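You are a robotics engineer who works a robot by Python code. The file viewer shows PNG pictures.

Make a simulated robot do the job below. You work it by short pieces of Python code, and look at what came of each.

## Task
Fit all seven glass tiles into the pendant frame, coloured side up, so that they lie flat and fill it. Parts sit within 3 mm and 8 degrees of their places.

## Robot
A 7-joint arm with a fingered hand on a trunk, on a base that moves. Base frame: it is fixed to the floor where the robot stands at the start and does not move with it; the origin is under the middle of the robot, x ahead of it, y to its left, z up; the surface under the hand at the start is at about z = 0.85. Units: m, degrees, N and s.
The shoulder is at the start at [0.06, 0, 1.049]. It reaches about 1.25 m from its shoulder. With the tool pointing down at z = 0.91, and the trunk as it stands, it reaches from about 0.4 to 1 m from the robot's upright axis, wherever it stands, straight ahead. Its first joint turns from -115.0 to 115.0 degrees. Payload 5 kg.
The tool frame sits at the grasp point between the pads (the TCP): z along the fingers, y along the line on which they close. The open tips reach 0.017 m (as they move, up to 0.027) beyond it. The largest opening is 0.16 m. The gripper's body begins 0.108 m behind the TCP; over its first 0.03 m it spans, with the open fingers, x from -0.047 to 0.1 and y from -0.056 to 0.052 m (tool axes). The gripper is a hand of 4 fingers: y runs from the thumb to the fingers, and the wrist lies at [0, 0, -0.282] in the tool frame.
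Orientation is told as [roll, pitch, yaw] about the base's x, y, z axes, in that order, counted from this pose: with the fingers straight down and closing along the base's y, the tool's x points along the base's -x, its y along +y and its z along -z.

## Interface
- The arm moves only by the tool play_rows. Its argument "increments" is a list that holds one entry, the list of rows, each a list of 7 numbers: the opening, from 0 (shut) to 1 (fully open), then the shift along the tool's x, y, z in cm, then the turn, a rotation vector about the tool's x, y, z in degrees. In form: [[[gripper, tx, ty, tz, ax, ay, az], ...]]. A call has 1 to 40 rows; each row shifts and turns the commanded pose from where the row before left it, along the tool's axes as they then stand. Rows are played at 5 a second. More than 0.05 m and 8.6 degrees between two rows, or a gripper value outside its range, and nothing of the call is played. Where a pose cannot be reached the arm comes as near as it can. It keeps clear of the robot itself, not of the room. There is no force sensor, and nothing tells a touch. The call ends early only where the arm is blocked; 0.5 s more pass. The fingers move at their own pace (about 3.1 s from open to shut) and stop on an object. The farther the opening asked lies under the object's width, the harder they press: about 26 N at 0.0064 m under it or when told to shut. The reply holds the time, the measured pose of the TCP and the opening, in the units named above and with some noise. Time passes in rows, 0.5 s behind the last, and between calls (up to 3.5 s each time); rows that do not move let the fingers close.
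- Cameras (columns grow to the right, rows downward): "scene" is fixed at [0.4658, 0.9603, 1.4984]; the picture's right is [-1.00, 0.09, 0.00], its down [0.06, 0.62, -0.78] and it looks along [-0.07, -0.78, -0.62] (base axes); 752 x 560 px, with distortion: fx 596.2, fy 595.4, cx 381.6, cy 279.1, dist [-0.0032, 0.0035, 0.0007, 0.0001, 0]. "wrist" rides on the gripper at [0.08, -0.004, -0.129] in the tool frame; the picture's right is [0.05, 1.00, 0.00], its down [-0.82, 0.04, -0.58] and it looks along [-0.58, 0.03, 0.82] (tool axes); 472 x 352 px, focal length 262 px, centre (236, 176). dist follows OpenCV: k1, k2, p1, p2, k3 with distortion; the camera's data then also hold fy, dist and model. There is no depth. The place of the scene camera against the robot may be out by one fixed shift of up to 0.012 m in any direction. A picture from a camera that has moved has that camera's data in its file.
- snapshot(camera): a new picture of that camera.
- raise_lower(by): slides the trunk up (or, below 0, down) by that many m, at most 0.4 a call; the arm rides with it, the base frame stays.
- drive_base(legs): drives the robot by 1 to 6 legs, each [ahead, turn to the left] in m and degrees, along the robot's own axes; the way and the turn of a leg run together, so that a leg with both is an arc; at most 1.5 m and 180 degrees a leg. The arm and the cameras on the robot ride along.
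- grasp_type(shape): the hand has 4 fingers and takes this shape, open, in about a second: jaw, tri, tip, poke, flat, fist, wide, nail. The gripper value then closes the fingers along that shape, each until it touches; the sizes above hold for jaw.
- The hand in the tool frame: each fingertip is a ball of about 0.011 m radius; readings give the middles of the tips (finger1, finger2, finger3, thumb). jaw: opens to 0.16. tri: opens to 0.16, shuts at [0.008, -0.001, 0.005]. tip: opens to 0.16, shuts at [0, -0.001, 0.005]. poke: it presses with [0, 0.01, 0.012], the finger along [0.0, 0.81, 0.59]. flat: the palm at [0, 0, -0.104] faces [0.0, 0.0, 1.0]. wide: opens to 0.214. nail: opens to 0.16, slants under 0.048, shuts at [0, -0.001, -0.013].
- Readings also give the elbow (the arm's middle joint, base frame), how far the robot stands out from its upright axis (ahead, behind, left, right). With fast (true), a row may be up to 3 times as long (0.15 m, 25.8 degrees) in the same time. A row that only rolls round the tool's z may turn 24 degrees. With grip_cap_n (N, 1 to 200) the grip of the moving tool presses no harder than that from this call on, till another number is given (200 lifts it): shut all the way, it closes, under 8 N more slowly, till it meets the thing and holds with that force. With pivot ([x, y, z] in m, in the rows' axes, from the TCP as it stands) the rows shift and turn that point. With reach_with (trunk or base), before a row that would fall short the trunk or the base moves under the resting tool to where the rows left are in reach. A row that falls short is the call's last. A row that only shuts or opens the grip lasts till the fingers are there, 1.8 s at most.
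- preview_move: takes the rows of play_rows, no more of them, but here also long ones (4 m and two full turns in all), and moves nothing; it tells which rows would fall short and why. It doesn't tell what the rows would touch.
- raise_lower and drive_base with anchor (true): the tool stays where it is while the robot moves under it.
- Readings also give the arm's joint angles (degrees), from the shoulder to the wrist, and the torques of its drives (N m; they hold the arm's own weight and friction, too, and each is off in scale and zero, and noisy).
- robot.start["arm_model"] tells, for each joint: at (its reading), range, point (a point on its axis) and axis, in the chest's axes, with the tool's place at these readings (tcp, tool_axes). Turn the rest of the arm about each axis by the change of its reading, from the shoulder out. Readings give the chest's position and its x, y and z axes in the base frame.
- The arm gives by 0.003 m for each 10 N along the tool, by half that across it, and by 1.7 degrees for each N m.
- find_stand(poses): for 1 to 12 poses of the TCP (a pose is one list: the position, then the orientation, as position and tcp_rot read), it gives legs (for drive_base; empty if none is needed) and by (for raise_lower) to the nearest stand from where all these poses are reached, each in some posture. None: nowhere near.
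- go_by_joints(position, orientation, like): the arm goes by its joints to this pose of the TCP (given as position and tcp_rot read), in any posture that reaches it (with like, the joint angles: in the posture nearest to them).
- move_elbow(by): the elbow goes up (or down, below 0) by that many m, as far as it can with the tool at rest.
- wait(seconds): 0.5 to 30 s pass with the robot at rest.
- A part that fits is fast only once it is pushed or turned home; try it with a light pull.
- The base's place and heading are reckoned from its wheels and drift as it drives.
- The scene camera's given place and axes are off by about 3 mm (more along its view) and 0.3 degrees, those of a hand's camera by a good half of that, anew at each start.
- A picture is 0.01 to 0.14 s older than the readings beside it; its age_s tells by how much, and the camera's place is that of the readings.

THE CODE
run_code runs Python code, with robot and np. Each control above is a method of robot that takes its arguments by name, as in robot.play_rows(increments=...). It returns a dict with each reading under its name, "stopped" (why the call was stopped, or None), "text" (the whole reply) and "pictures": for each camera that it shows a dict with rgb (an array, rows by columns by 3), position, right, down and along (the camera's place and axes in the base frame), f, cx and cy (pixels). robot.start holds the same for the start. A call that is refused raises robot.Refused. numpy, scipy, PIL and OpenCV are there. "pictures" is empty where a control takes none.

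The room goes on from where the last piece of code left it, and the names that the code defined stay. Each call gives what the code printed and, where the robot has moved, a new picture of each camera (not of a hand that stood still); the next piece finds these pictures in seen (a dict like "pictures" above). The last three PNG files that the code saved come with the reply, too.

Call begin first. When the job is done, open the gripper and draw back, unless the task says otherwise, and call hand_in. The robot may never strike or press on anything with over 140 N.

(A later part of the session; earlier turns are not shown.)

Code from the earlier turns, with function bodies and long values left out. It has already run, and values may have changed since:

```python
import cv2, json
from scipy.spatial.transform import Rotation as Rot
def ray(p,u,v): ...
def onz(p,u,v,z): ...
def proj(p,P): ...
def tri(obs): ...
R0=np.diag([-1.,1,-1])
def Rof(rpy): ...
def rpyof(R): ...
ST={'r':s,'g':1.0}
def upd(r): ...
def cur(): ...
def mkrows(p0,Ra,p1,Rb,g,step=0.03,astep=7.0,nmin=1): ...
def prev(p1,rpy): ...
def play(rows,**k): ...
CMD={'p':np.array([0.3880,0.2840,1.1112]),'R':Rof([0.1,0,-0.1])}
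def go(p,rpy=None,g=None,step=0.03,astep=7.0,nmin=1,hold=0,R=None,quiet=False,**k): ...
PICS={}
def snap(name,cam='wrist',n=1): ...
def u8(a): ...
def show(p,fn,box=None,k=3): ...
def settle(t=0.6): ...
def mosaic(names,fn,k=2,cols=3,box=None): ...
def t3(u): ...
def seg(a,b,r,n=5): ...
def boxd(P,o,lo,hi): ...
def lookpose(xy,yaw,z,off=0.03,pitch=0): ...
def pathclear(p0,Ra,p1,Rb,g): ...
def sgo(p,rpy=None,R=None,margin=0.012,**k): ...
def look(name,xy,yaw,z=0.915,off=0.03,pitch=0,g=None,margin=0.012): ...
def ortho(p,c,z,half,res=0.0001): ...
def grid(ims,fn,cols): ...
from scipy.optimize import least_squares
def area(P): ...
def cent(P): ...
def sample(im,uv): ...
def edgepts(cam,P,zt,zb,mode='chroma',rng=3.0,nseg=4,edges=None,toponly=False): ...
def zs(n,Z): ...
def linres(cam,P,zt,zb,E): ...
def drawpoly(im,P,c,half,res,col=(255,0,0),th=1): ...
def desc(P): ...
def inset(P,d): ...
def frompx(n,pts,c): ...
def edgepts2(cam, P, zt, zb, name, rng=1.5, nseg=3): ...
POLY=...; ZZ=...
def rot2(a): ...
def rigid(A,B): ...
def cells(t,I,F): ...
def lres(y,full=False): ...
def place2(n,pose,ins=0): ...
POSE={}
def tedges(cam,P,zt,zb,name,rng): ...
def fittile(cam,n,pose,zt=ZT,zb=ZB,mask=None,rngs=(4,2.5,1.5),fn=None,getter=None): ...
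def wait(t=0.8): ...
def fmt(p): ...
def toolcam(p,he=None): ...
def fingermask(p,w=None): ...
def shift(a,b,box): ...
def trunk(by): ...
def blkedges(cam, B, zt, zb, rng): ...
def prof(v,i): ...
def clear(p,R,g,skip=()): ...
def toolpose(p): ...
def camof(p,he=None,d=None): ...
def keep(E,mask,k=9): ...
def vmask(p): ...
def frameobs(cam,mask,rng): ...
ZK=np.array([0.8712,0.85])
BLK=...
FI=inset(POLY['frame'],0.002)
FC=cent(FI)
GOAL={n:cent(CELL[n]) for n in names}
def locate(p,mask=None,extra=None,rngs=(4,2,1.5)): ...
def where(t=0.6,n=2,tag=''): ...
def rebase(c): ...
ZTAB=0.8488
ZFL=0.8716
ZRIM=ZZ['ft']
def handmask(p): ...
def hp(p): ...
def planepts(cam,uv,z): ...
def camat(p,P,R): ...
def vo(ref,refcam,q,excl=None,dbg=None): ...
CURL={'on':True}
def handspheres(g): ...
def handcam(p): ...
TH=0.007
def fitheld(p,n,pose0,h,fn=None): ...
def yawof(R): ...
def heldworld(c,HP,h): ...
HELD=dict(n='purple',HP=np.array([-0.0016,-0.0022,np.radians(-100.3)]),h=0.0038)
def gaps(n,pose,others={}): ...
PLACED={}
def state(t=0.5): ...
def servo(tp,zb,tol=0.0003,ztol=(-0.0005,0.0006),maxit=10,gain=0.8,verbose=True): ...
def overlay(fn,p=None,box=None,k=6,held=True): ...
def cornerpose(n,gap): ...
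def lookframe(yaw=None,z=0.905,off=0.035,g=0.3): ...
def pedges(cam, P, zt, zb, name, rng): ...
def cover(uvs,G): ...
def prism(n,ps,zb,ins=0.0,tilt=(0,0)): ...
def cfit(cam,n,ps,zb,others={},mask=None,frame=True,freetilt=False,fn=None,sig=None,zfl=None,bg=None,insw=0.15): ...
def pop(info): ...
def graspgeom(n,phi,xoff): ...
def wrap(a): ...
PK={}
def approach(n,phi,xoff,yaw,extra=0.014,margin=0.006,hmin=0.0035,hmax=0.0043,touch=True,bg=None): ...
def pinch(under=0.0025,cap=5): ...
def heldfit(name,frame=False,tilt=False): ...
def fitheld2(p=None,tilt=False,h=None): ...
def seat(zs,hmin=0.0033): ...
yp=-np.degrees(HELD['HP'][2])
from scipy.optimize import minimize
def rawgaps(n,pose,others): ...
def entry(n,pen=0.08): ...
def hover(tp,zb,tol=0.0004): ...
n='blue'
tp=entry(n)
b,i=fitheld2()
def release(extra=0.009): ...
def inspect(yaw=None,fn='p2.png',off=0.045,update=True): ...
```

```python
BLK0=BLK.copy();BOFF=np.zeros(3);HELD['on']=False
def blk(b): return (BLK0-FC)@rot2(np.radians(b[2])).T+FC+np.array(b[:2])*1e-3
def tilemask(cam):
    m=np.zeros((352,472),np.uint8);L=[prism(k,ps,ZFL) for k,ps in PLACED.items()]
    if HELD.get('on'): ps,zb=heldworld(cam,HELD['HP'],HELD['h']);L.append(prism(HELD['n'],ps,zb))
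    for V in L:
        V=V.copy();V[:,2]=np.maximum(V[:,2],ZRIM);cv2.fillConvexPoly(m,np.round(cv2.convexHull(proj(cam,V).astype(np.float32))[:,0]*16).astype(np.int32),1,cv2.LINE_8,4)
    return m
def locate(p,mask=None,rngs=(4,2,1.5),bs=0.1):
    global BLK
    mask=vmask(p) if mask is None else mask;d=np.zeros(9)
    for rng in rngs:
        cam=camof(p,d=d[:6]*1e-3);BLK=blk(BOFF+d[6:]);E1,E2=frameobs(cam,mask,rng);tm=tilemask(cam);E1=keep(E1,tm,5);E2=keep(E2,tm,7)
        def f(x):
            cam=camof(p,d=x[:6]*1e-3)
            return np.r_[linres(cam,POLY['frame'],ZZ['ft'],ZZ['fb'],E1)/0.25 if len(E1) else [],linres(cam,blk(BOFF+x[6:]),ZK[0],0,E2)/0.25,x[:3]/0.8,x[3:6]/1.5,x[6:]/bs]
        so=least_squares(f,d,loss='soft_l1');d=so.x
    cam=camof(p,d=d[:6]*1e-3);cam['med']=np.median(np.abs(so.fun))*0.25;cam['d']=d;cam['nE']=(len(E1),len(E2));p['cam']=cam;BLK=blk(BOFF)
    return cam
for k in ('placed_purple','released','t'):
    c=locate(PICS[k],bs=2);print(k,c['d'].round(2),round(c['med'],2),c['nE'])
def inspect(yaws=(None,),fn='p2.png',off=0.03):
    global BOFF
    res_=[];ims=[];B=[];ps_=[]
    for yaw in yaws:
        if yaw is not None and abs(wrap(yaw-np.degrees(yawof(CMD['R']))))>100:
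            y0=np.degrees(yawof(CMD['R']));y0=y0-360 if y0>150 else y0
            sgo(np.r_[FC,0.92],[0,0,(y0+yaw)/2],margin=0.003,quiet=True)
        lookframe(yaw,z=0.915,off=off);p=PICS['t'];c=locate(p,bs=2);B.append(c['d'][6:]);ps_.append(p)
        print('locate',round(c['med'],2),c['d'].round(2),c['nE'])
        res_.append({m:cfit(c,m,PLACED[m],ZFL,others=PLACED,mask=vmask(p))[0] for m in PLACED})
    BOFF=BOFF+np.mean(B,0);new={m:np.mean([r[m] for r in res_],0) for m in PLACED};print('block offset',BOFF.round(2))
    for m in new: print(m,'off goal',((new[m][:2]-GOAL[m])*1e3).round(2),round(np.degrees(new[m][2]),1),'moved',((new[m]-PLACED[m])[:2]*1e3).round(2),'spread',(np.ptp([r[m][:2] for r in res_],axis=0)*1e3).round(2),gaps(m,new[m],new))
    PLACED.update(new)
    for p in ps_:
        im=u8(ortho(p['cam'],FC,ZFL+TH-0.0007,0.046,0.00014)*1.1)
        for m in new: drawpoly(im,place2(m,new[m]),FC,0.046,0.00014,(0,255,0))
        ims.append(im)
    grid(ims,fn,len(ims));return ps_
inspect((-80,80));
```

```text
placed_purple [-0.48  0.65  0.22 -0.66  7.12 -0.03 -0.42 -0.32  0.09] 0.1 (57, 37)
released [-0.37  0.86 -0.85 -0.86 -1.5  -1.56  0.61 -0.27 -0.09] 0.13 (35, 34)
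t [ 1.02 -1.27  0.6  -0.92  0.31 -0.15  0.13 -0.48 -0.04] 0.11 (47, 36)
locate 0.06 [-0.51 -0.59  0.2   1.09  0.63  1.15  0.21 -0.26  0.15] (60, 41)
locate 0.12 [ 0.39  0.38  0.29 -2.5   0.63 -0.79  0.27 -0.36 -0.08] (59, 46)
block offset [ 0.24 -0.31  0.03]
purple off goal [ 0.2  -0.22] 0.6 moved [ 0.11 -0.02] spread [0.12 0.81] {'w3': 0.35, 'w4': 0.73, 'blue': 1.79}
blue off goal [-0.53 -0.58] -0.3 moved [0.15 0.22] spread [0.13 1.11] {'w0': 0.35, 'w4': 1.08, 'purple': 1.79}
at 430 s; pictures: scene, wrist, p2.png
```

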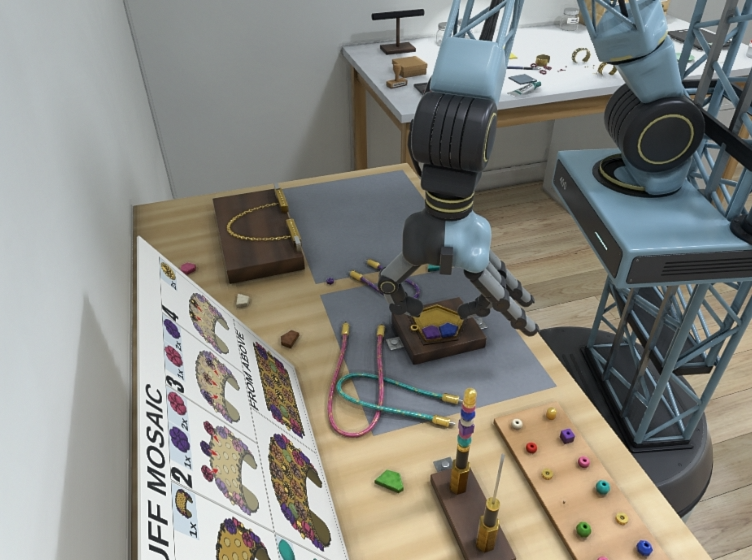

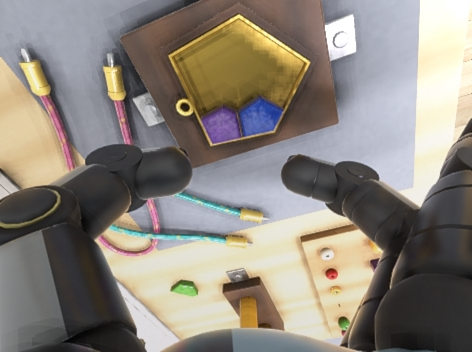

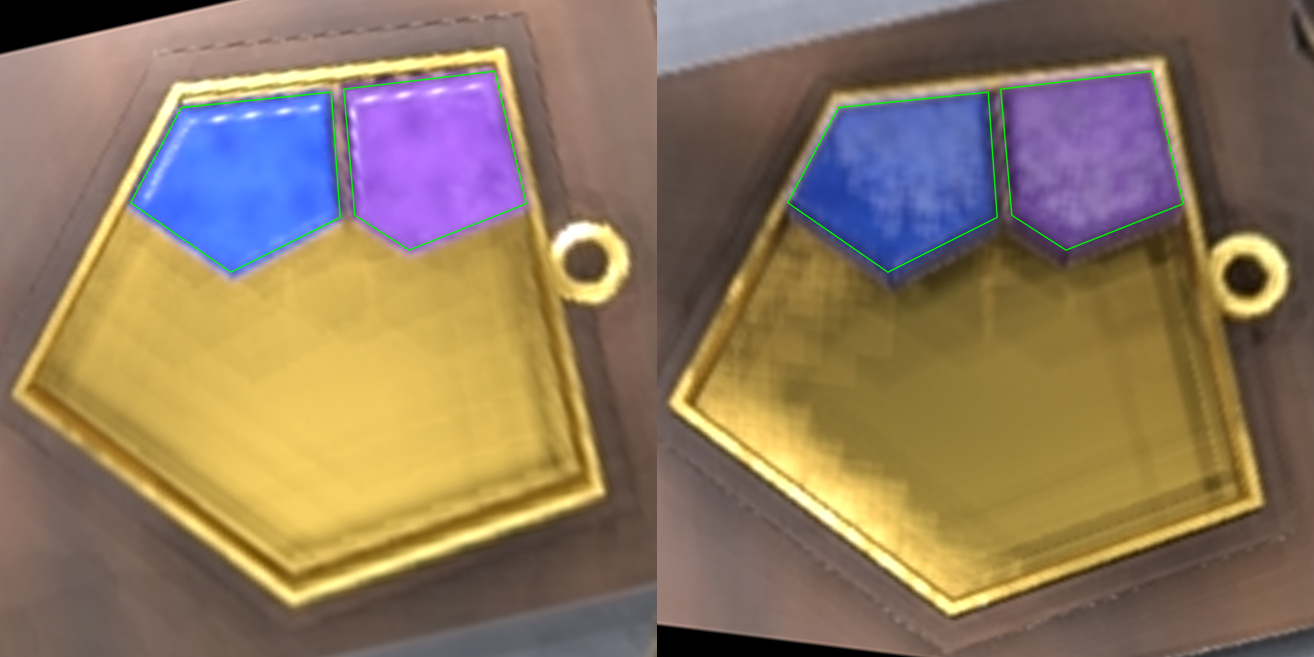

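```python
xy=np.array([0.3215,0.3265])
sgo([*xy,0.90],[0,0,96],g=0.06,hold=6,margin=0.003,quiet=True);sgo([*xy,0.884],step=0.004,margin=0.003,quiet=True);c=where();off=c['P']-CMD['p']
for hh in (0.0095,0.0085,0.0075,0.0065,0.0055):
    go(np.r_[xy,ZFL+hh]-off,quiet=True);wait(0.5);c=locate(snap('t',n=2));h=c['P'][2]-ZFL;print(hh,round(h*1e3,2),ST['r']['joint torques'][1],round(c['med'],2))
    if h-hh>0.0014: break
go(CMD['p']+[0,0,0.015],step=0.004,quiet=True)
```

```text
true-cmd [-2.27  0.06  2.87] [-0.21 -0.15  0.  ] true [-0.86 23.54 11.07] 0.13
0.0095 8.64 -31.63 0.12
0.0085 8.29 -29.77 0.13
0.0075 8.25 -28.57 0.11
0.0065 8.46 -28.01 0.13
at 439 s; pictures: scene, wrist
```

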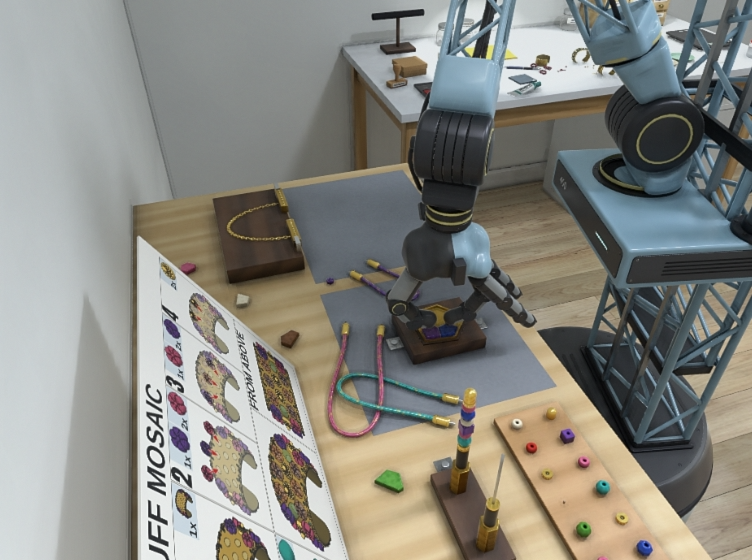

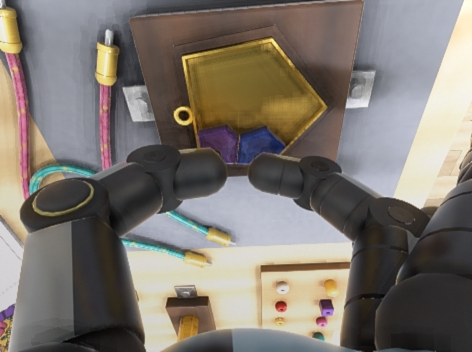

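```python
TH=0.008
def prism(n,ps,zb,ins=0.0,tilt=(0,0)):
    P=place2(n,np.r_[0,0,ps[2]],ins+1e-9);P1=place2(n,np.r_[0,0,ps[2]],ins+0.0005);P2=place2(n,np.r_[0,0,ps[2]],ins+0.0015)
    k=len(P);V=np.vstack([np.c_[P,np.zeros(k)],np.c_[P,np.full(k,TH-0.0016)],np.c_[P1,np.full(k,TH-0.0005)],np.c_[P2,np.full(k,TH)]])
    V=(V-[0,0,0.0045])@Rot.from_rotvec([tilt[0],tilt[1],0]).as_matrix().T+[0,0,0.0045]
    return V+[ps[0],ps[1],zb]
sgo([0.33,0.3,1.0],[0,0,50],g=0.3,margin=0.003,quiet=True);sgo([0.40,0.33,1.15],[0,25,0],g=0.3,hold=3,quiet=True);wait();p=snap('map',n=2)
cm=(0.47,0.33);half=0.3;res=0.0005
im=u8(ortho(camof(p),cm,0.853,half,res));im2=u8(ortho(camof(PICS['ov0']),cm,0.853,half,res));im[:,800:]=im2[:,800:]
def topx(x): return (int((x[0]-cm[0]+half)/res),int((cm[1]+half-x[1])/res))
def marks(xy,yaw,col):
    R=Rof([0,0,yaw])
    for x in(-0.03,0.03):
        for y in(0.105,0.124): cv2.circle(im,topx(xy+(R@[x,y,0])[:2]),int(0.011/res),col,1)
    cv2.line(im,topx(xy+(R@[0,-0.04,0])[:2]),topx(xy+(R@[0,0.04,0])[:2]),col,2)
marks(POSE['brown'][:2],66,(255,0,0));marks(POSE['white'][:2],85,(0,0,255));marks(POSE['pink'][:2],38,(255,0,255));marks(POSE['teal'][:2],6,(0,128,0));marks(POSE['teal'][:2],186,(0,200,0))
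for x in np.arange(0.2,0.77,0.1): cv2.putText(im,'%.1f'%x,(topx((x,0))[0],20),0,0.6,(0,0,0));cv2.line(im,topx((x,0.62)),topx((x,0.6)),(0,0,0))
for y in np.arange(0.1,0.62,0.1): cv2.putText(im,'%.1f'%y,(0,topx((0,y))[1]),0,0.6,(0,0,0))
grid([im],'p1.png',1)
```

```text
at 444 s; pictures: scene, wrist, p1.png
```

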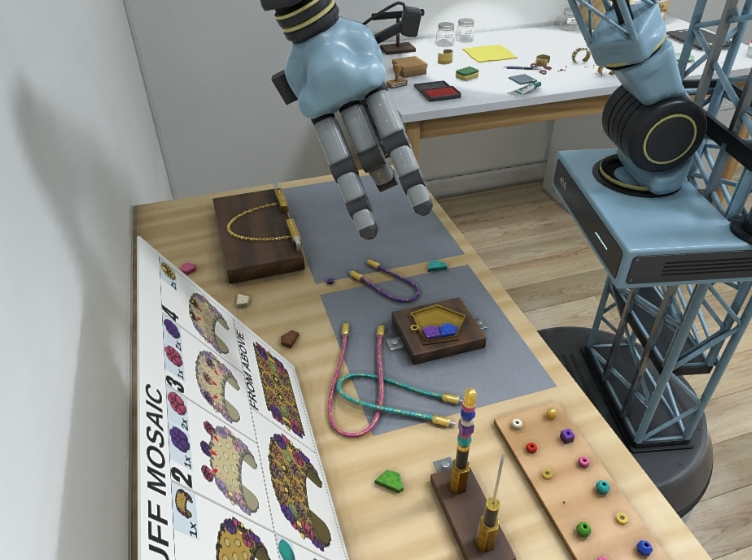

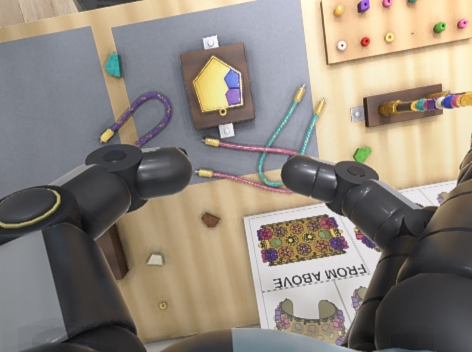

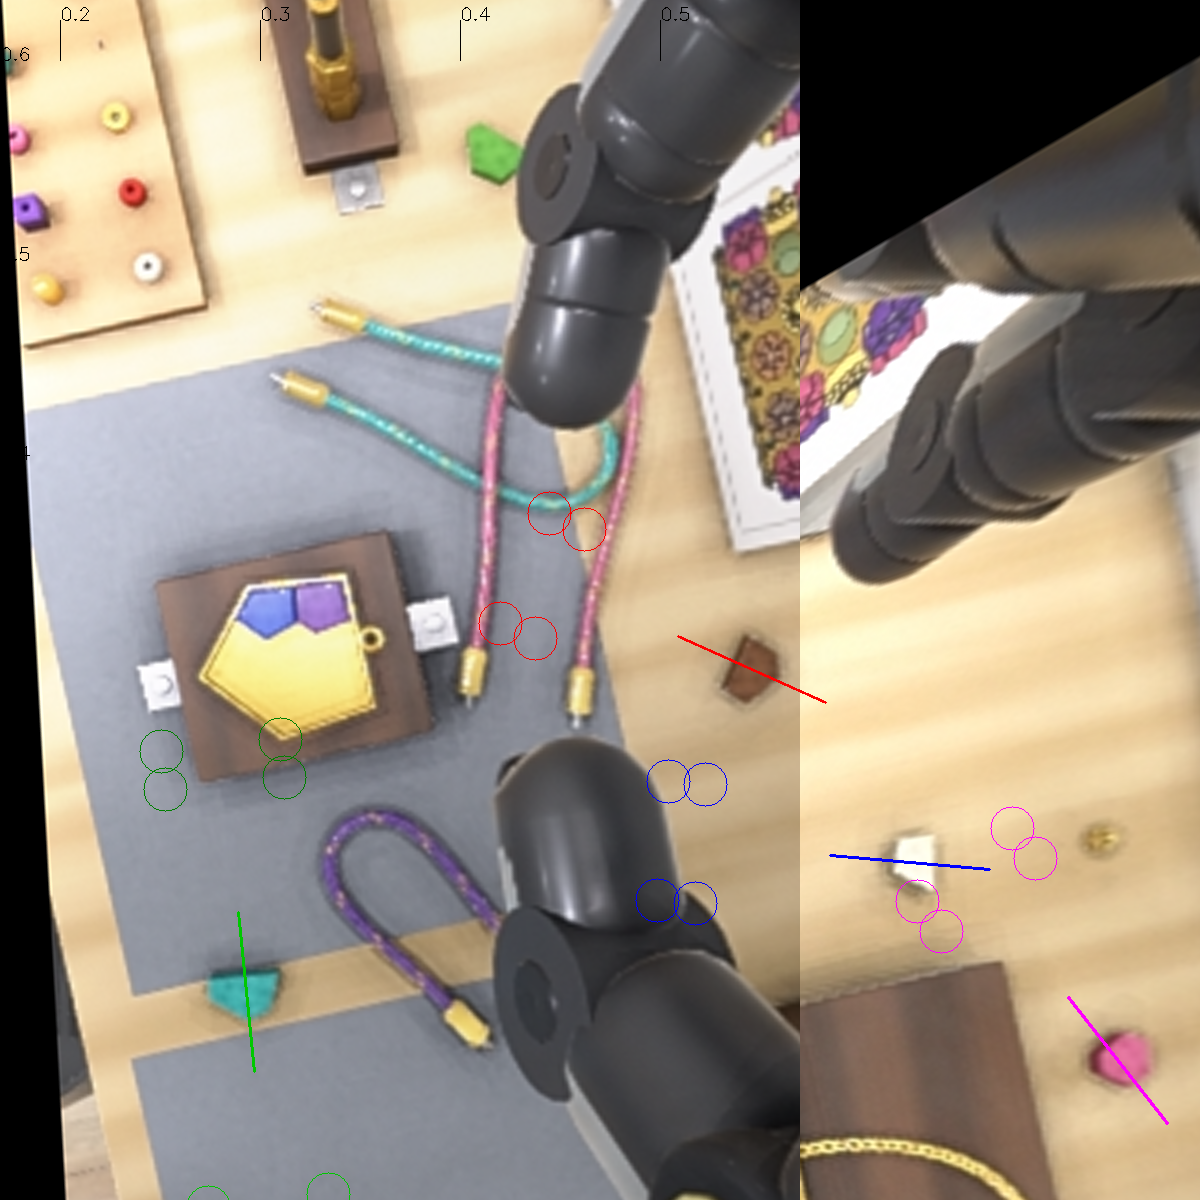

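```python
def Rg(yaw,roll=0,pitch=0): return Rof([0,0,yaw])@Rot.from_euler('xy',[-roll,pitch],degrees=True).as_matrix()
def approach(n,phi,xoff,yaw,roll=0,pitch=0,extra=0.013,margin=0.006,h0=0.0038,align=True):
    gc,w,P=graspgeom(n,phi,xoff);g=(w+extra-0.007)/0.16
    def tgt(ps): return ps[:2]+rot2(ps[2]+np.radians(phi))@gc
    R=Rg(yaw,roll,pitch);offs=[]
    for z in (0.024,0.014):
        sgo([*tgt(POSE[n]),ZTAB+z],R=R,g=g,step=0.008,hold=2,margin=margin,quiet=True);wait()
        p=snap('t',n=3);cam=camof(p);offs.append(cam['P']-CMD['p'])
    ps,info=cfit(cam,n,POSE[n],ZTAB,mask=fingermask(p),frame=False);print('tile',fmt(ps),info,'was',fmt(POSE[n]));POSE[n]=ps
    if align: yaw=yaw+wrap(np.degrees(ps[2])+phi-yaw);R=Rg(yaw,roll,pitch)
    T_=tgt(ps)-offs[-1][:2]
    sgo([*T_,ZTAB+0.008-np.mean(offs,0)[2]],R=R,step=0.004,margin=min(margin,0.003),quiet=True);wait(0.5);offs.append(camof(snap('t'))['P']-CMD['p'])
    go([*T_,ZTAB+h0-np.mean(offs,0)[2]],step=0.003,quiet=True)
    for it in range(5):
        wait(0.6);q=snap('pre',n=3);c=camof(q);offs.append(c['P']-CMD['p']);h=(c['P'][2]+CMD['p'][2]+np.mean(offs,0)[2])/2-ZTAB
        c=camat(q,np.r_[c['P'][:2],ZTAB+h],c['R'])
        ps2,info=cfit(c,n,POSE[n],ZTAB,mask=fingermask(q),frame=False);e=tgt(ps2)-c['P'][:2];et=rot2(-np.radians(yaw))@e
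        print(it,'h',round(h*1e3,2),'err(hand)',(et*1e3).round(2),fmt(ps2))
        if abs(h-h0)<0.0005 and np.abs(et).max()<0.0011: break
        go(CMD['p']+np.r_[e*0.6,(h0-h)*0.7],quiet=True)
    HP=np.r_[rot2(-yawof(c['R']))@(ps2[:2]-c['P'][:2]),np.radians(-phi)]
    PK.update(n=n,w=w,h=h,HP=HP,ps=ps2,phi=phi);print('width',round(w*1e3,1),'HP',fmt(HP))
def pinch(under=0.0075,cap=3):
    g=max(0.035,(PK['w']-0.0065-under)/0.16)
    r=go(CMD['p'],g=g,hold=7,grip_cap_n=cap,quiet=True);wait();snap('closed',n=3)
    print('asked',round(g*160,1),'width',ST['r']['width'],ST['r']['fingertips'],ST['r']['position'],ST['r']['tcp_rot'])
    go(CMD['p']+[0,0,0.018],step=0.004,quiet=True);wait();snap('lifted',n=3);print(ST['r']['width'],ST['r']['fingertips']);CURL['on']=True
    ims=[]
    for k in('pre','closed','lifted'):
        b,i2=heldfit(k);ims.append(pop(i2));print(k,fmt(b),i2)
    grid(ims,'p1.png',3);HELD.update(n=PK['n'],HP=b,h=PK['h'],on=True)
n='brown';print((graspgeom(n,62.2,0)[2]*1e3).round(1))
sgo([0.45,0.27,1.0],[0,0,60],g=0.2,quiet=True);sgo([*POSE[n][:2],0.92],R=Rg(70,2),quiet=True)
```

```text
[[ 15.4   9.5]
 [-14.4   9.5]
 [-16.5  -3.7]
 [  2.3 -13.4]
 [ 13.4  -7.3]]
at 448 s; pictures: scene, wrist
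```

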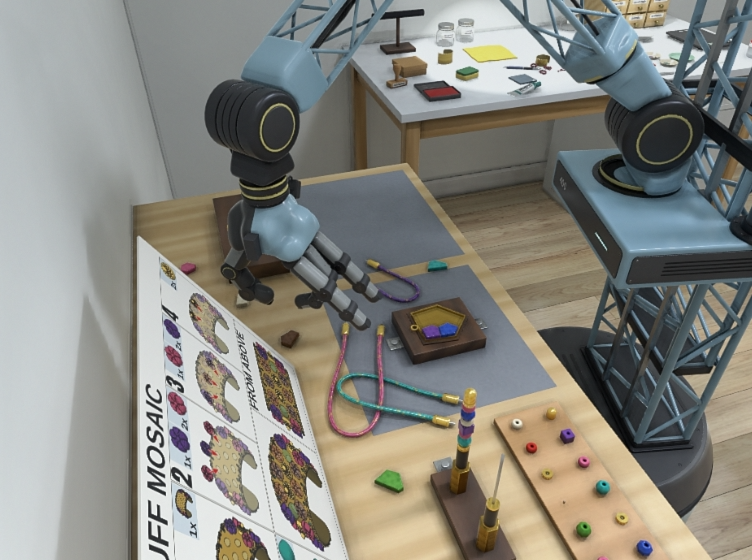

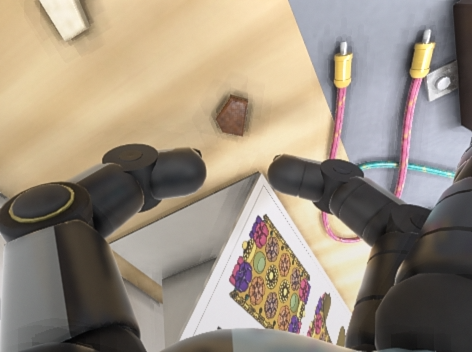

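```python
approach(n,62.2,0.0018,70,roll=2,align=False)
pinch()
```

```text
tile (545.10, 297.22, 2.1) {'ins': 0.46, 'rms': 0.48} was (545.97, 295.24, 3.8)
0 h 2.99 err(hand) [1.51 1.5 ] (545.66, 296.89, 1.6)
1 h 3.23 err(hand) [0.69 1.24] (546.73, 297.79, 2.1)
2 h 4.15 err(hand) [ 0.7  -0.16] (545.74, 297.67, 1.1)
width 22.9 HP (-0.87, 1.97, -62.2)
asked 8.9 width 0.0148 [[0.0299, 0.1118, -0.0048], [0.0004, 0.016, -0.0119], [-0.0294, 0.1109, -0.0041], [0.0001, -0.0226, -0.0139]] [0.548, 0.2977, 0.8535] [2.1, -0.1, 69.9]
0.0145 [[0.0299, 0.1118, -0.0048], [-0.0001, 0.0159, -0.0111], [-0.0294, 0.1109, -0.0041], [0.0001, -0.0226, -0.0139]]
pre (-0.86, 1.98, -68.4) {'ins': 0.35, 'rms': 0.48}
closed (-1.17, -0.06, -65.4) {'ins': 0.37, 'rms': 0.86}
lifted (-2.98, 0.40, -63.9) {'ins': 0.61, 'rms': 1.0}
at 463 s; pictures: scene, wrist, p1.png
```

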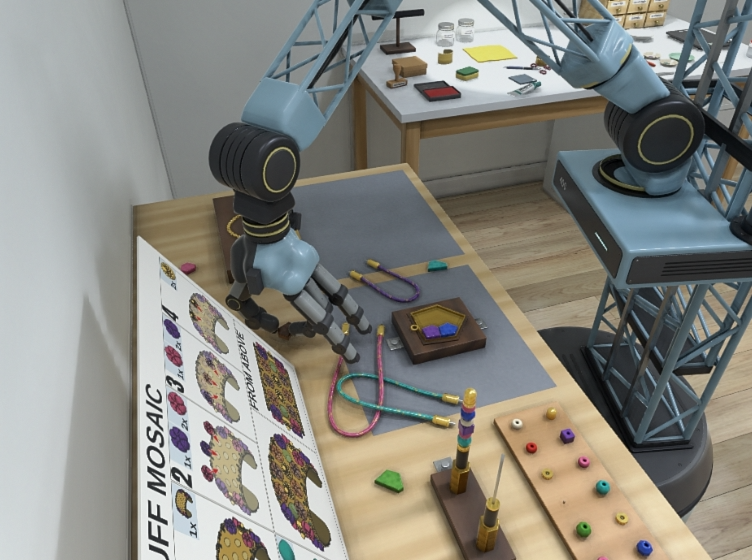

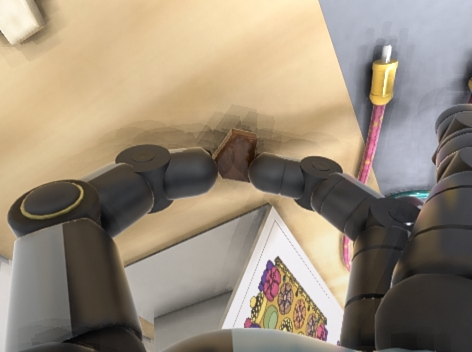

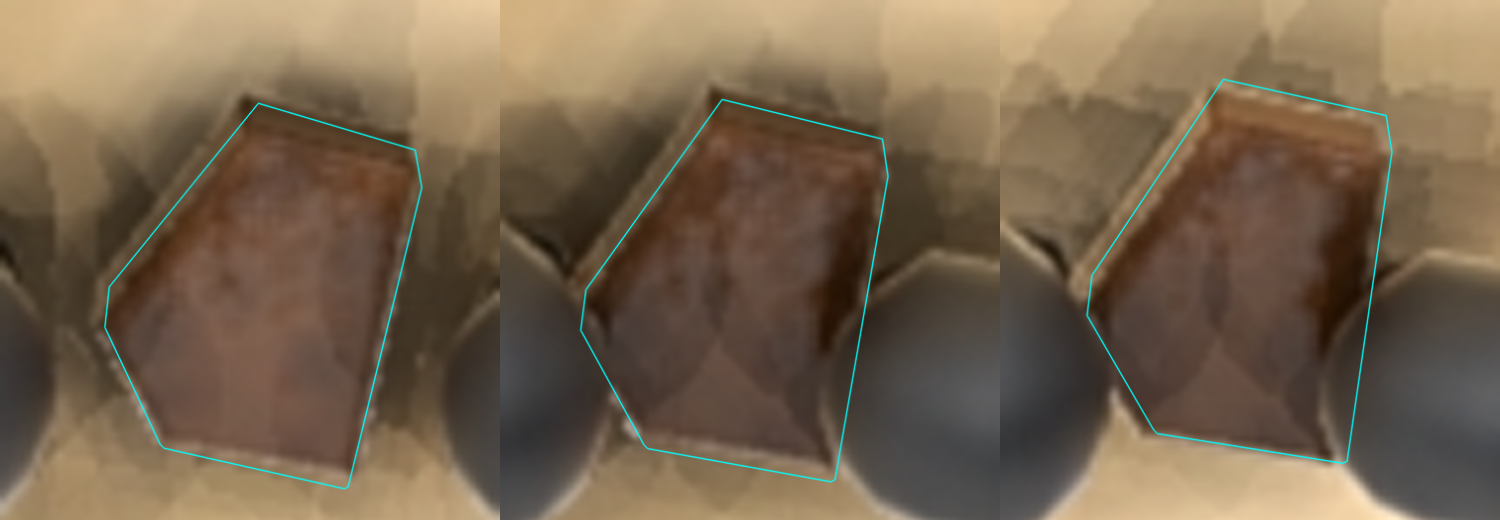

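```python
def dense(P,step=0.0005):
    return np.vstack([P[i]+(P[(i+1)%len(P)]-P[i])*np.linspace(0,1,int(np.linalg.norm(P[(i+1)%len(P)]-P[i])/step)+2)[:,None] for i in range(len(P))])
def minh(xy,yaw,w,openby=0.0045,skip=None):
    # lowest TCP height over the frame floor at which nails and finger links clear rim and placed tiles
    obs=[(dense(FI),0.0043,'rim'),(dense(POLY['frame']),0.0043,'rim')]
    for m,ps in PLACED.items():
        if m!=skip: obs+=[(dense(place2(m,ps,1e-9)),TH-0.0015,m),(dense(place2(m,ps,0.0015)),TH,m),(dense(place2(m,ps,0.005)),TH,m)]
    best=(0,'floor')
    for D,z,nm in obs:
        Q=(D-xy)@rot2(np.radians(yaw));x=np.abs(Q[:,0]);y=Q[:,1]+0.0015;s=np.abs(y)-w/2;r=np.where(y<0,0.0127,0.0112)
        lat=np.where(x<r,r-np.sqrt(np.maximum(r*r-x*x,0))+0.0003,1)
        u=np.where(s>-0.0037,np.maximum(0,s-0.010-openby)*0.3+lat*0.8+np.maximum(0,-s)*1.5,1)
        u=np.where((x<0.0075)&(s>0)&(s<0.010+openby),0,u)
        v=(z-u).max()
        if v>best[0]: best=(round(float(v),4),nm)
    return best
yp=62.5
for xy in ((0.318,0.290),(0.315,0.288),(0.32,0.293)): print(xy,minh(np.array(xy),yp,PK['w'],0))
print('at goal',minh(GOAL[n]+rot2(np.radians(yp))@[0.002,0],yp,PK['w']))
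sgo(np.r_[CMD['p'][:2],0.92],step=0.008,quiet=True)
sgo([0.318,0.290,0.92],[0,0,yp],step=0.015,astep=5,quiet=True)
sgo([0.318,0.290,0.886],step=0.006,margin=0.003,quiet=True)
def seat(zs,hmin=0.0036):
    c=where();off=c['P']-CMD['p'];xy=CMD['p'][:2].copy();offs=[off[2]]
    for hh in (0.0075,0.006,0.005,0.004,0.003,0.002):
        go(np.r_[xy,zs+hh-np.mean(offs)],quiet=True,step=0.003);wait(0.5);p=snap('t',n=3);c=locate(p);h=c['P'][2]-zs
        if hh>0.007: offs.append(c['P'][2]-CMD['p'][2])
        print('cmd h',hh*1e3,'h',round(h*1e3,2),ST['r']['width'],ST['r']['joint torques'][1])
        if h<hmin+0.0005 or h-hh>0.0012: break
    HELD['h']=h+0.0001;PICS['pressed']=p;HELD['HP'],i=fitheld2(h=h);ims=[pop(i)];print('pressed',fmt(HELD['HP']),i)
    go(np.r_[xy,zs+0.0145-np.mean(offs)],quiet=True,step=0.003);c=where(n=3);PICS['seated']=PICS['t']
    HELD['HP'],i=fitheld2();ims.append(pop(i));print('lifted',fmt(HELD['HP']),i,'h',HELD['h']);grid(ims,'p1.png',2)
seat(ZFL)
```

```text
(0.318, 0.29) (0.0023, 'rim')
(0.315, 0.288) (0.0043, 'rim')
(0.32, 0.293) (0.0018, 'blue')
at goal (0.0043, 'rim')
 true-cmd [-0.8  -1.92  1.84] [-0.36 -0.03  0.01] true [ -2.9  -14.94  12.04] 0.18
cmd h 7.5 h 7.37 0.0145 -29.93
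cmd h 6.0 h 6.33 0.0145 -29.22
cmd h 5.0 h 5.1 0.0145 -29.76
cmd h 4.0 h 5.07 0.0145 -29.05
cmd h 3.0 h 4.2 0.0145 -28.67
cmd h 2.0 h 3.65 0.0148 -27.99
pressed (-0.22, -0.21, -60.7) {'ins': 0.67, 'rms': 1.13}
 true-cmd [-1.64 -1.38  2.6 ] [-0.35 -0.03 -0.02] true [ -3.74 -14.4   11.13] 0.14
lifted (-1.51, -1.07, -63.0) {'ins': -0.67, 'rms': 1.08} h 0.003749487130471751
at 479 s; pictures: scene, wrist, p1.png
```

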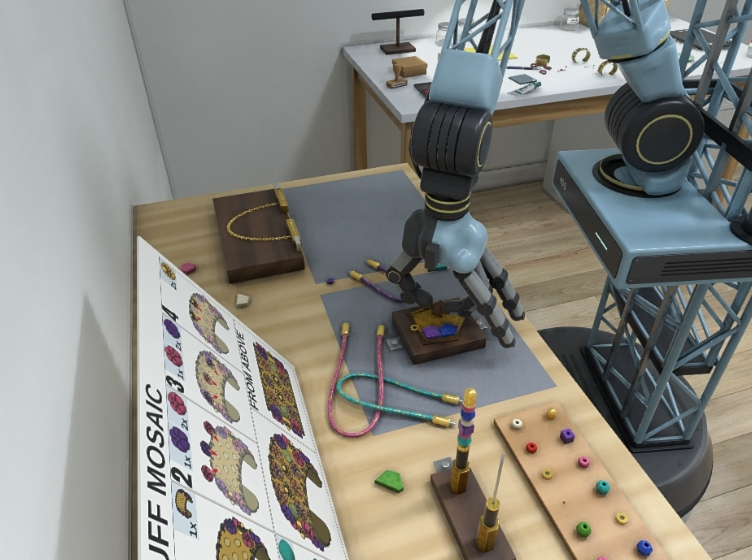

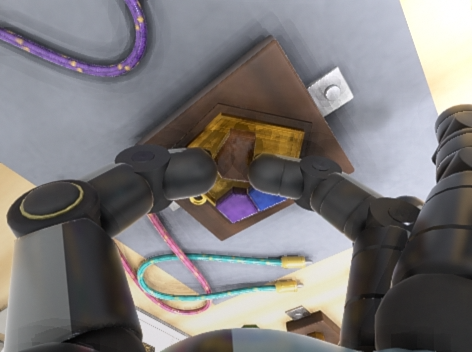

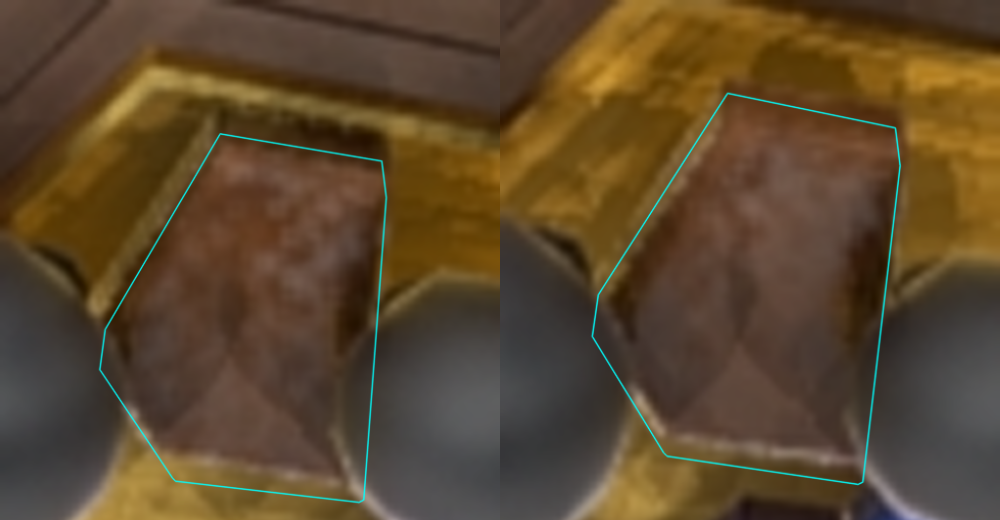

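```python
def silview(p,HP,h,k=10,gain=1.5,draw=True):
    c=handcam(p);V=proj(c,prism(HELD['n'],HP,-h));x0,y0=205,120
    I=cv2.resize(u8((p['rgb'][y0:y0+75,x0:x0+62]/255)**0.8*255*gain/1.25),None,fx=k,fy=k,interpolation=cv2.INTER_CUBIC)
    if draw:
        H=(V[cv2.convexHull(V.astype(np.float32),returnPoints=False)[:,0]]-[x0,y0]+0.5)*k-0.5
        for q in dense(H,9): cv2.circle(I,tuple(np.round(q*16).astype(int)),16,(0,255,255),-1,cv2.LINE_AA,4)
    return I
HP=np.array([-0.0023,-0.0008,np.radians(-62.7)])
grid([silview(PICS['pressed'],HP,0.00365),silview(PICS['seated'],HP,0.0045)],'p1.png',2)
```

```text
at 479 s; pictures: p1.png
```

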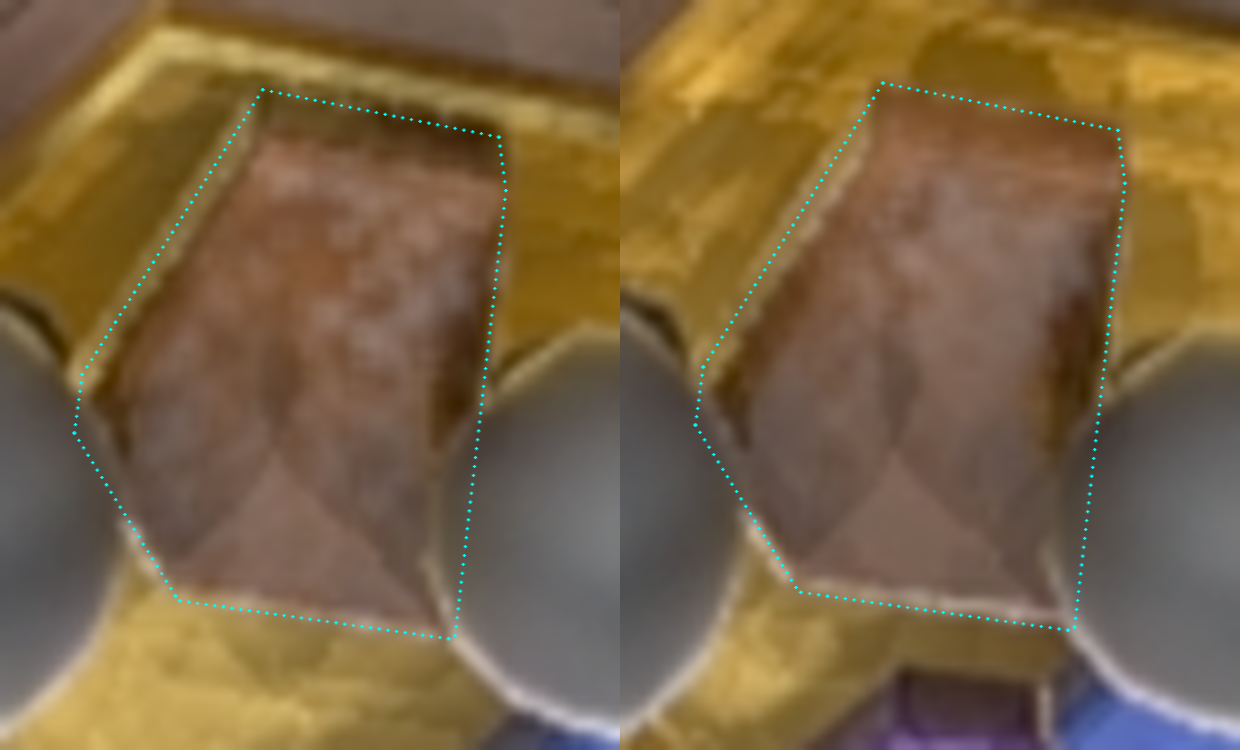

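```python
HELD.update(HP=HP,h=0.0045)
OFFS=[]
def state(t=0.5):
    wait(t);p=snap('t',n=2);c=locate(p);ps,zb=heldworld(c,HELD['HP'],HELD['h']);OFFS.append(c['P']-CMD['p']);return c,ps,zb
rngen=np.random.default_rng(0)
def servo(tp,zb,tol=0.0004,ztol=(-0.0006,0.0007),maxit=8,first=None,verbose=True):
    c,ps,z=first or state()
    for it in range(maxit+1):
        e=tp-ps;e[2]=(e[2]+np.pi)%(2*np.pi)-np.pi;ez=z-zb
        if verbose and (it>0 or first is None): print(it,'err',(-e[:2]*1e3).round(2),round(np.degrees(-e[2]),2),'above floor',round((z-ZFL)*1e3,2),gaps(HELD['n'],ps,PLACED),round(c['med'],2))
        if np.linalg.norm(e[:2])<tol and ztol[0]<=ez<=ztol[1] and abs(e[2])<np.radians(0.7): return c,ps,z
        if it==maxit: return c,ps,z
        Rn_=Rot.from_euler('z',e[2]).as_matrix()@CMD['R'] if abs(e[2])>np.radians(0.35) else CMD['R']
        want=c['P']+np.r_[e[:2],-ez];om=np.mean(OFFS[-7:],0)
        cmd=want-om
        if it>0: cmd=cmd+0.3*(om-OFFS[-1])+np.r_[0,0,rngen.uniform(-0.0003,0.0003)]
        go(cmd,R=Rn_,step=0.002,quiet=True);c,ps,z=state()
def hover(tp,zb,tol=0.0004,maxit=8):
    OFFS.clear();c,ps,z=state();go(CMD['p']+[0,0,max(0,ZFL+TH+0.003-z)],quiet=True,step=0.004)
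    go(CMD['p']+np.r_[tp[:2]-ps[:2],0],R=Rot.from_euler('z',tp[2]-ps[2]).as_matrix()@CMD['R'],step=0.006,quiet=True)
    return servo(tp,zb,tol=tol,ztol=(-0.0006,0.0008),maxit=maxit)
def lower(tp,zend,st,dz=0.0016):
    z=st[2]
    while z>zend+0.0006:
        zt=max(zend,z-dz);st=servo(tp,zt,tol=0.0012,ztol=(-0.001,0.0006),maxit=2,first=st)
        if st[2]>z-0.0002: print('no progress');break
        z=st[2]
    return st
n='brown';tp=entry(n)
st=hover(tp,ZFL+TH+0.0012,tol=0.0007)
st=lower(tp,ZFL+0.0008,st,dz=0.003)
im1=silview(PICS['t'],HELD['HP'],HELD['h'],k=8)
st=servo(cornerpose(n,0.0001),ZFL+0.0008,tol=0.0004,ztol=(-0.0008,0.0008),maxit=4,first=st)
grid([im1,silview(PICS['t'],HELD['HP'],HELD['h'],k=8)],'p1.png',2)
```

```text
entry [ 0.17 -0.25  0.  ] {'w0': 0.87, 'w1': 0.51, 'blue': 0.5}
0 err [1.26 1.89] -0.25 above floor 10.91 {'w0': 1.04, 'w1': 2.74, 'blue': -1.74} 0.12
1 err [2.45 2.35] -0.26 above floor 1.13 {'w0': 1.87, 'w1': 3.82, 'blue': -2.8} 0.18
2 err [0.41 1.05] -0.23 above floor 5.06 {'w0': 0.68, 'w1': 1.57, 'blue': -0.58} 0.13
3 err [0.38 1.15] -0.16 above floor 5.97 {'w0': 0.63, 'w1': 1.64, 'blue': -0.65} 0.1
4 err [0.33 1.11] -0.18 above floor 6.11 {'w0': 0.6, 'w1': 1.57, 'blue': -0.58} 0.12
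5 err [0.18 1.1 ] -0.16 above floor 7.48 {'w0': 0.48, 'w1': 1.48, 'blue': -0.49} 0.19
6 err [0.55 0.53] -0.23 above floor 7.31 {'w0': 1.05, 'w1': 1.24, 'blue': -0.23} 0.14
7 err [-0.06 -0.65] -0.23 above floor 9.55 {'w0': 1.06, 'w1': -0.07, 'blue': 1.09} 0.12
1 err [ 0.39 -0.24] -0.22 above floor 6.95 {'w0': 1.27, 'w1': 0.52, 'blue': 0.5} 0.16
1 err [0.7  0.27] -0.25 above floor 3.74 {'w0': 1.3, 'w1': 1.11, 'blue': -0.09} 0.13
1 err [ 1.07 -0.59] -0.24 above floor 0.45 {'w0': 2.03, 'w1': 0.64, 'blue': 0.4} 0.18
2 err [ 0.11 -1.12] -0.2 above floor 1.02 {'w0': 1.44, 'w1': -0.35, 'blue': 1.38} 0.14
1 err [-2.5 -2.4] -0.26 above floor 7.63 {'w0': -1.06, 'w1': -3.35, 'blue': 4.3} 0.14
2 err [0.95 0.73] -0.79 above floor -1.62 {'w0': 0.4, 'w1': 1.17, 'blue': -0.33} 0.26
3 err [0.79 0.25] 0.65 above floor 0.35 {'w0': 0.51, 'w1': 0.69, 'blue': 0.17} 0.17
4 err [0.13 0.63] 0.13 above floor -0.15 {'w0': -0.12, 'w1': 0.67, 'blue': 0.27} 0.16
at 498 s; pictures: scene, wrist, p1.png
```

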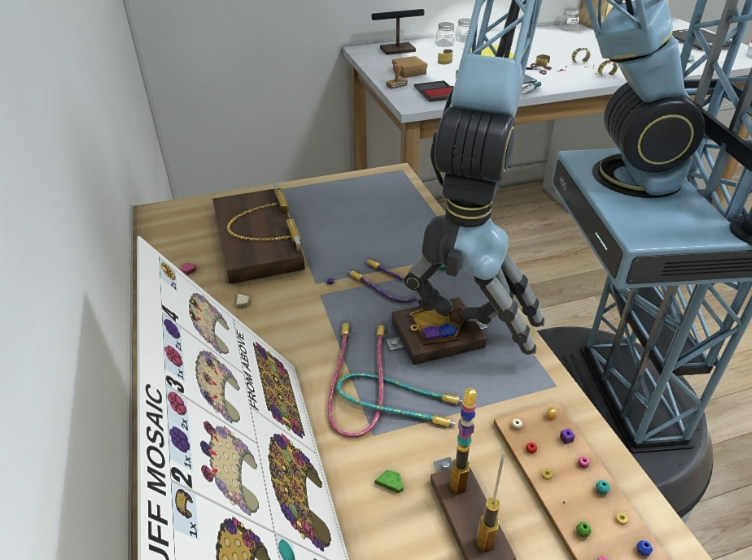

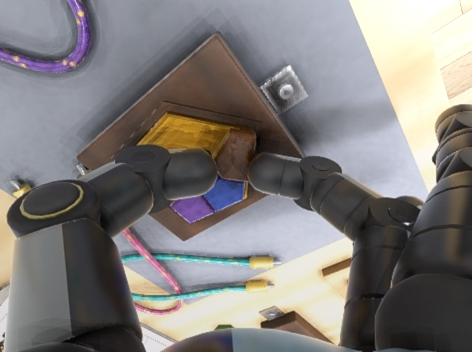

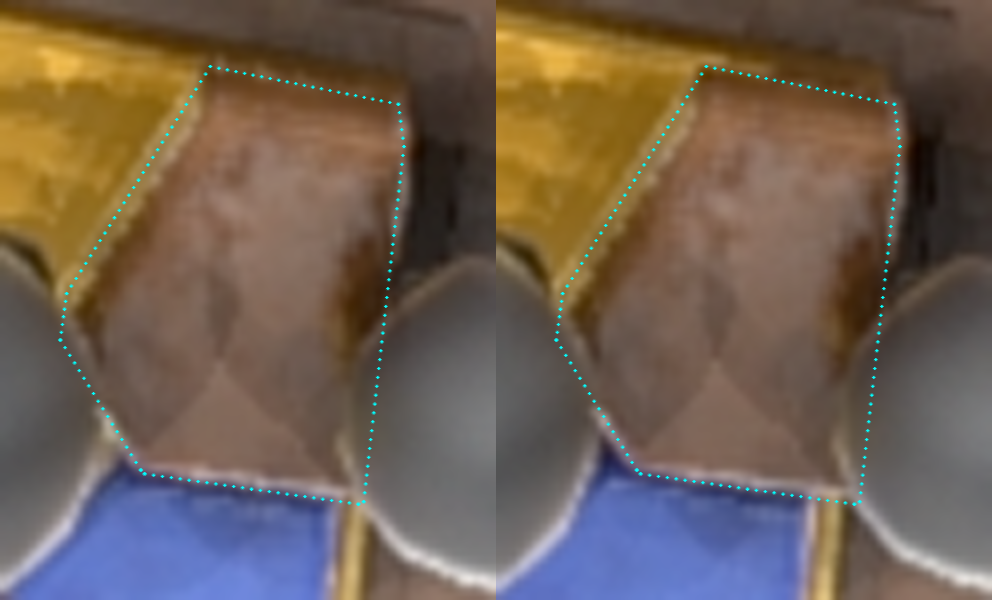

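```python
p=PICS['t'];c=p['cam'];print('read',(camof(p)['P']-[0,0,ZFL])*1e3,'loc',(c['P']-[0,0,ZFL])*1e3,'cmd',(CMD['p']-[0,0,ZFL])*1e3,c['d'].round(2),c['nE']);print((np.array(OFFS)*1e3).round(1).T)
E1,E2=frameobs(c,vmask(p),2);tm=tilemask(c);E1=keep(E1,tm,5);E2=keep(E2,tm,7)
k=5;box=(60,20,340,260);im=cv2.resize(u8(p['rgb'][box[1]:box[3],box[0]:box[2]]*1.2),None,fx=k,fy=k,interpolation=cv2.INTER_CUBIC)
for P,z in((POLY['frame'],ZRIM),(BLK,ZK[0])):
    q=(proj(c,np.c_[P,np.full(len(P),z)])-box[:2]+0.5)*k-0.5;cv2.polylines(im,[np.round(q*16).astype(np.int32)],True,(255,0,0),1,cv2.LINE_AA,4)
for e in np.vstack([E1,E2]): cv2.circle(im,tuple(np.round((e[2:4]-box[:2]+0.5)*k).astype(int)),3,(0,255,255),-1)
grid([im],'p2.png',1)
```

```text
read [291.18674516 303.20726395  12.2045195 ] loc [293.44422177 304.88552032   4.35261446] cmd [292.04676547 302.77090273  10.62356919] [ 2.26  1.68 -7.85  0.19 -2.82 -2.37 -2.38 -5.54 -0.01] (27, 14)
[[-1.7 -0.4  1.4  0.7  0.6  0.6  0.5  0.9  0.6  1.1  1.5  1.9  1.4 -1.4
   1.1  1.7  1.4]
 [-1.3  0.5  1.9  1.9  2.2  2.5  2.8  2.4  1.5  1.9  2.4  1.7  0.9 -0.5
   1.6  1.7  2.1]
 [ 2.5  2.4 -5.6 -6.1 -6.1 -6.5 -5.6 -6.3 -5.2 -5.5 -6.1 -6.2 -5.9  1.
  -5.7 -5.5 -6.3]]
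at 498 s; pictures: p2.png
```

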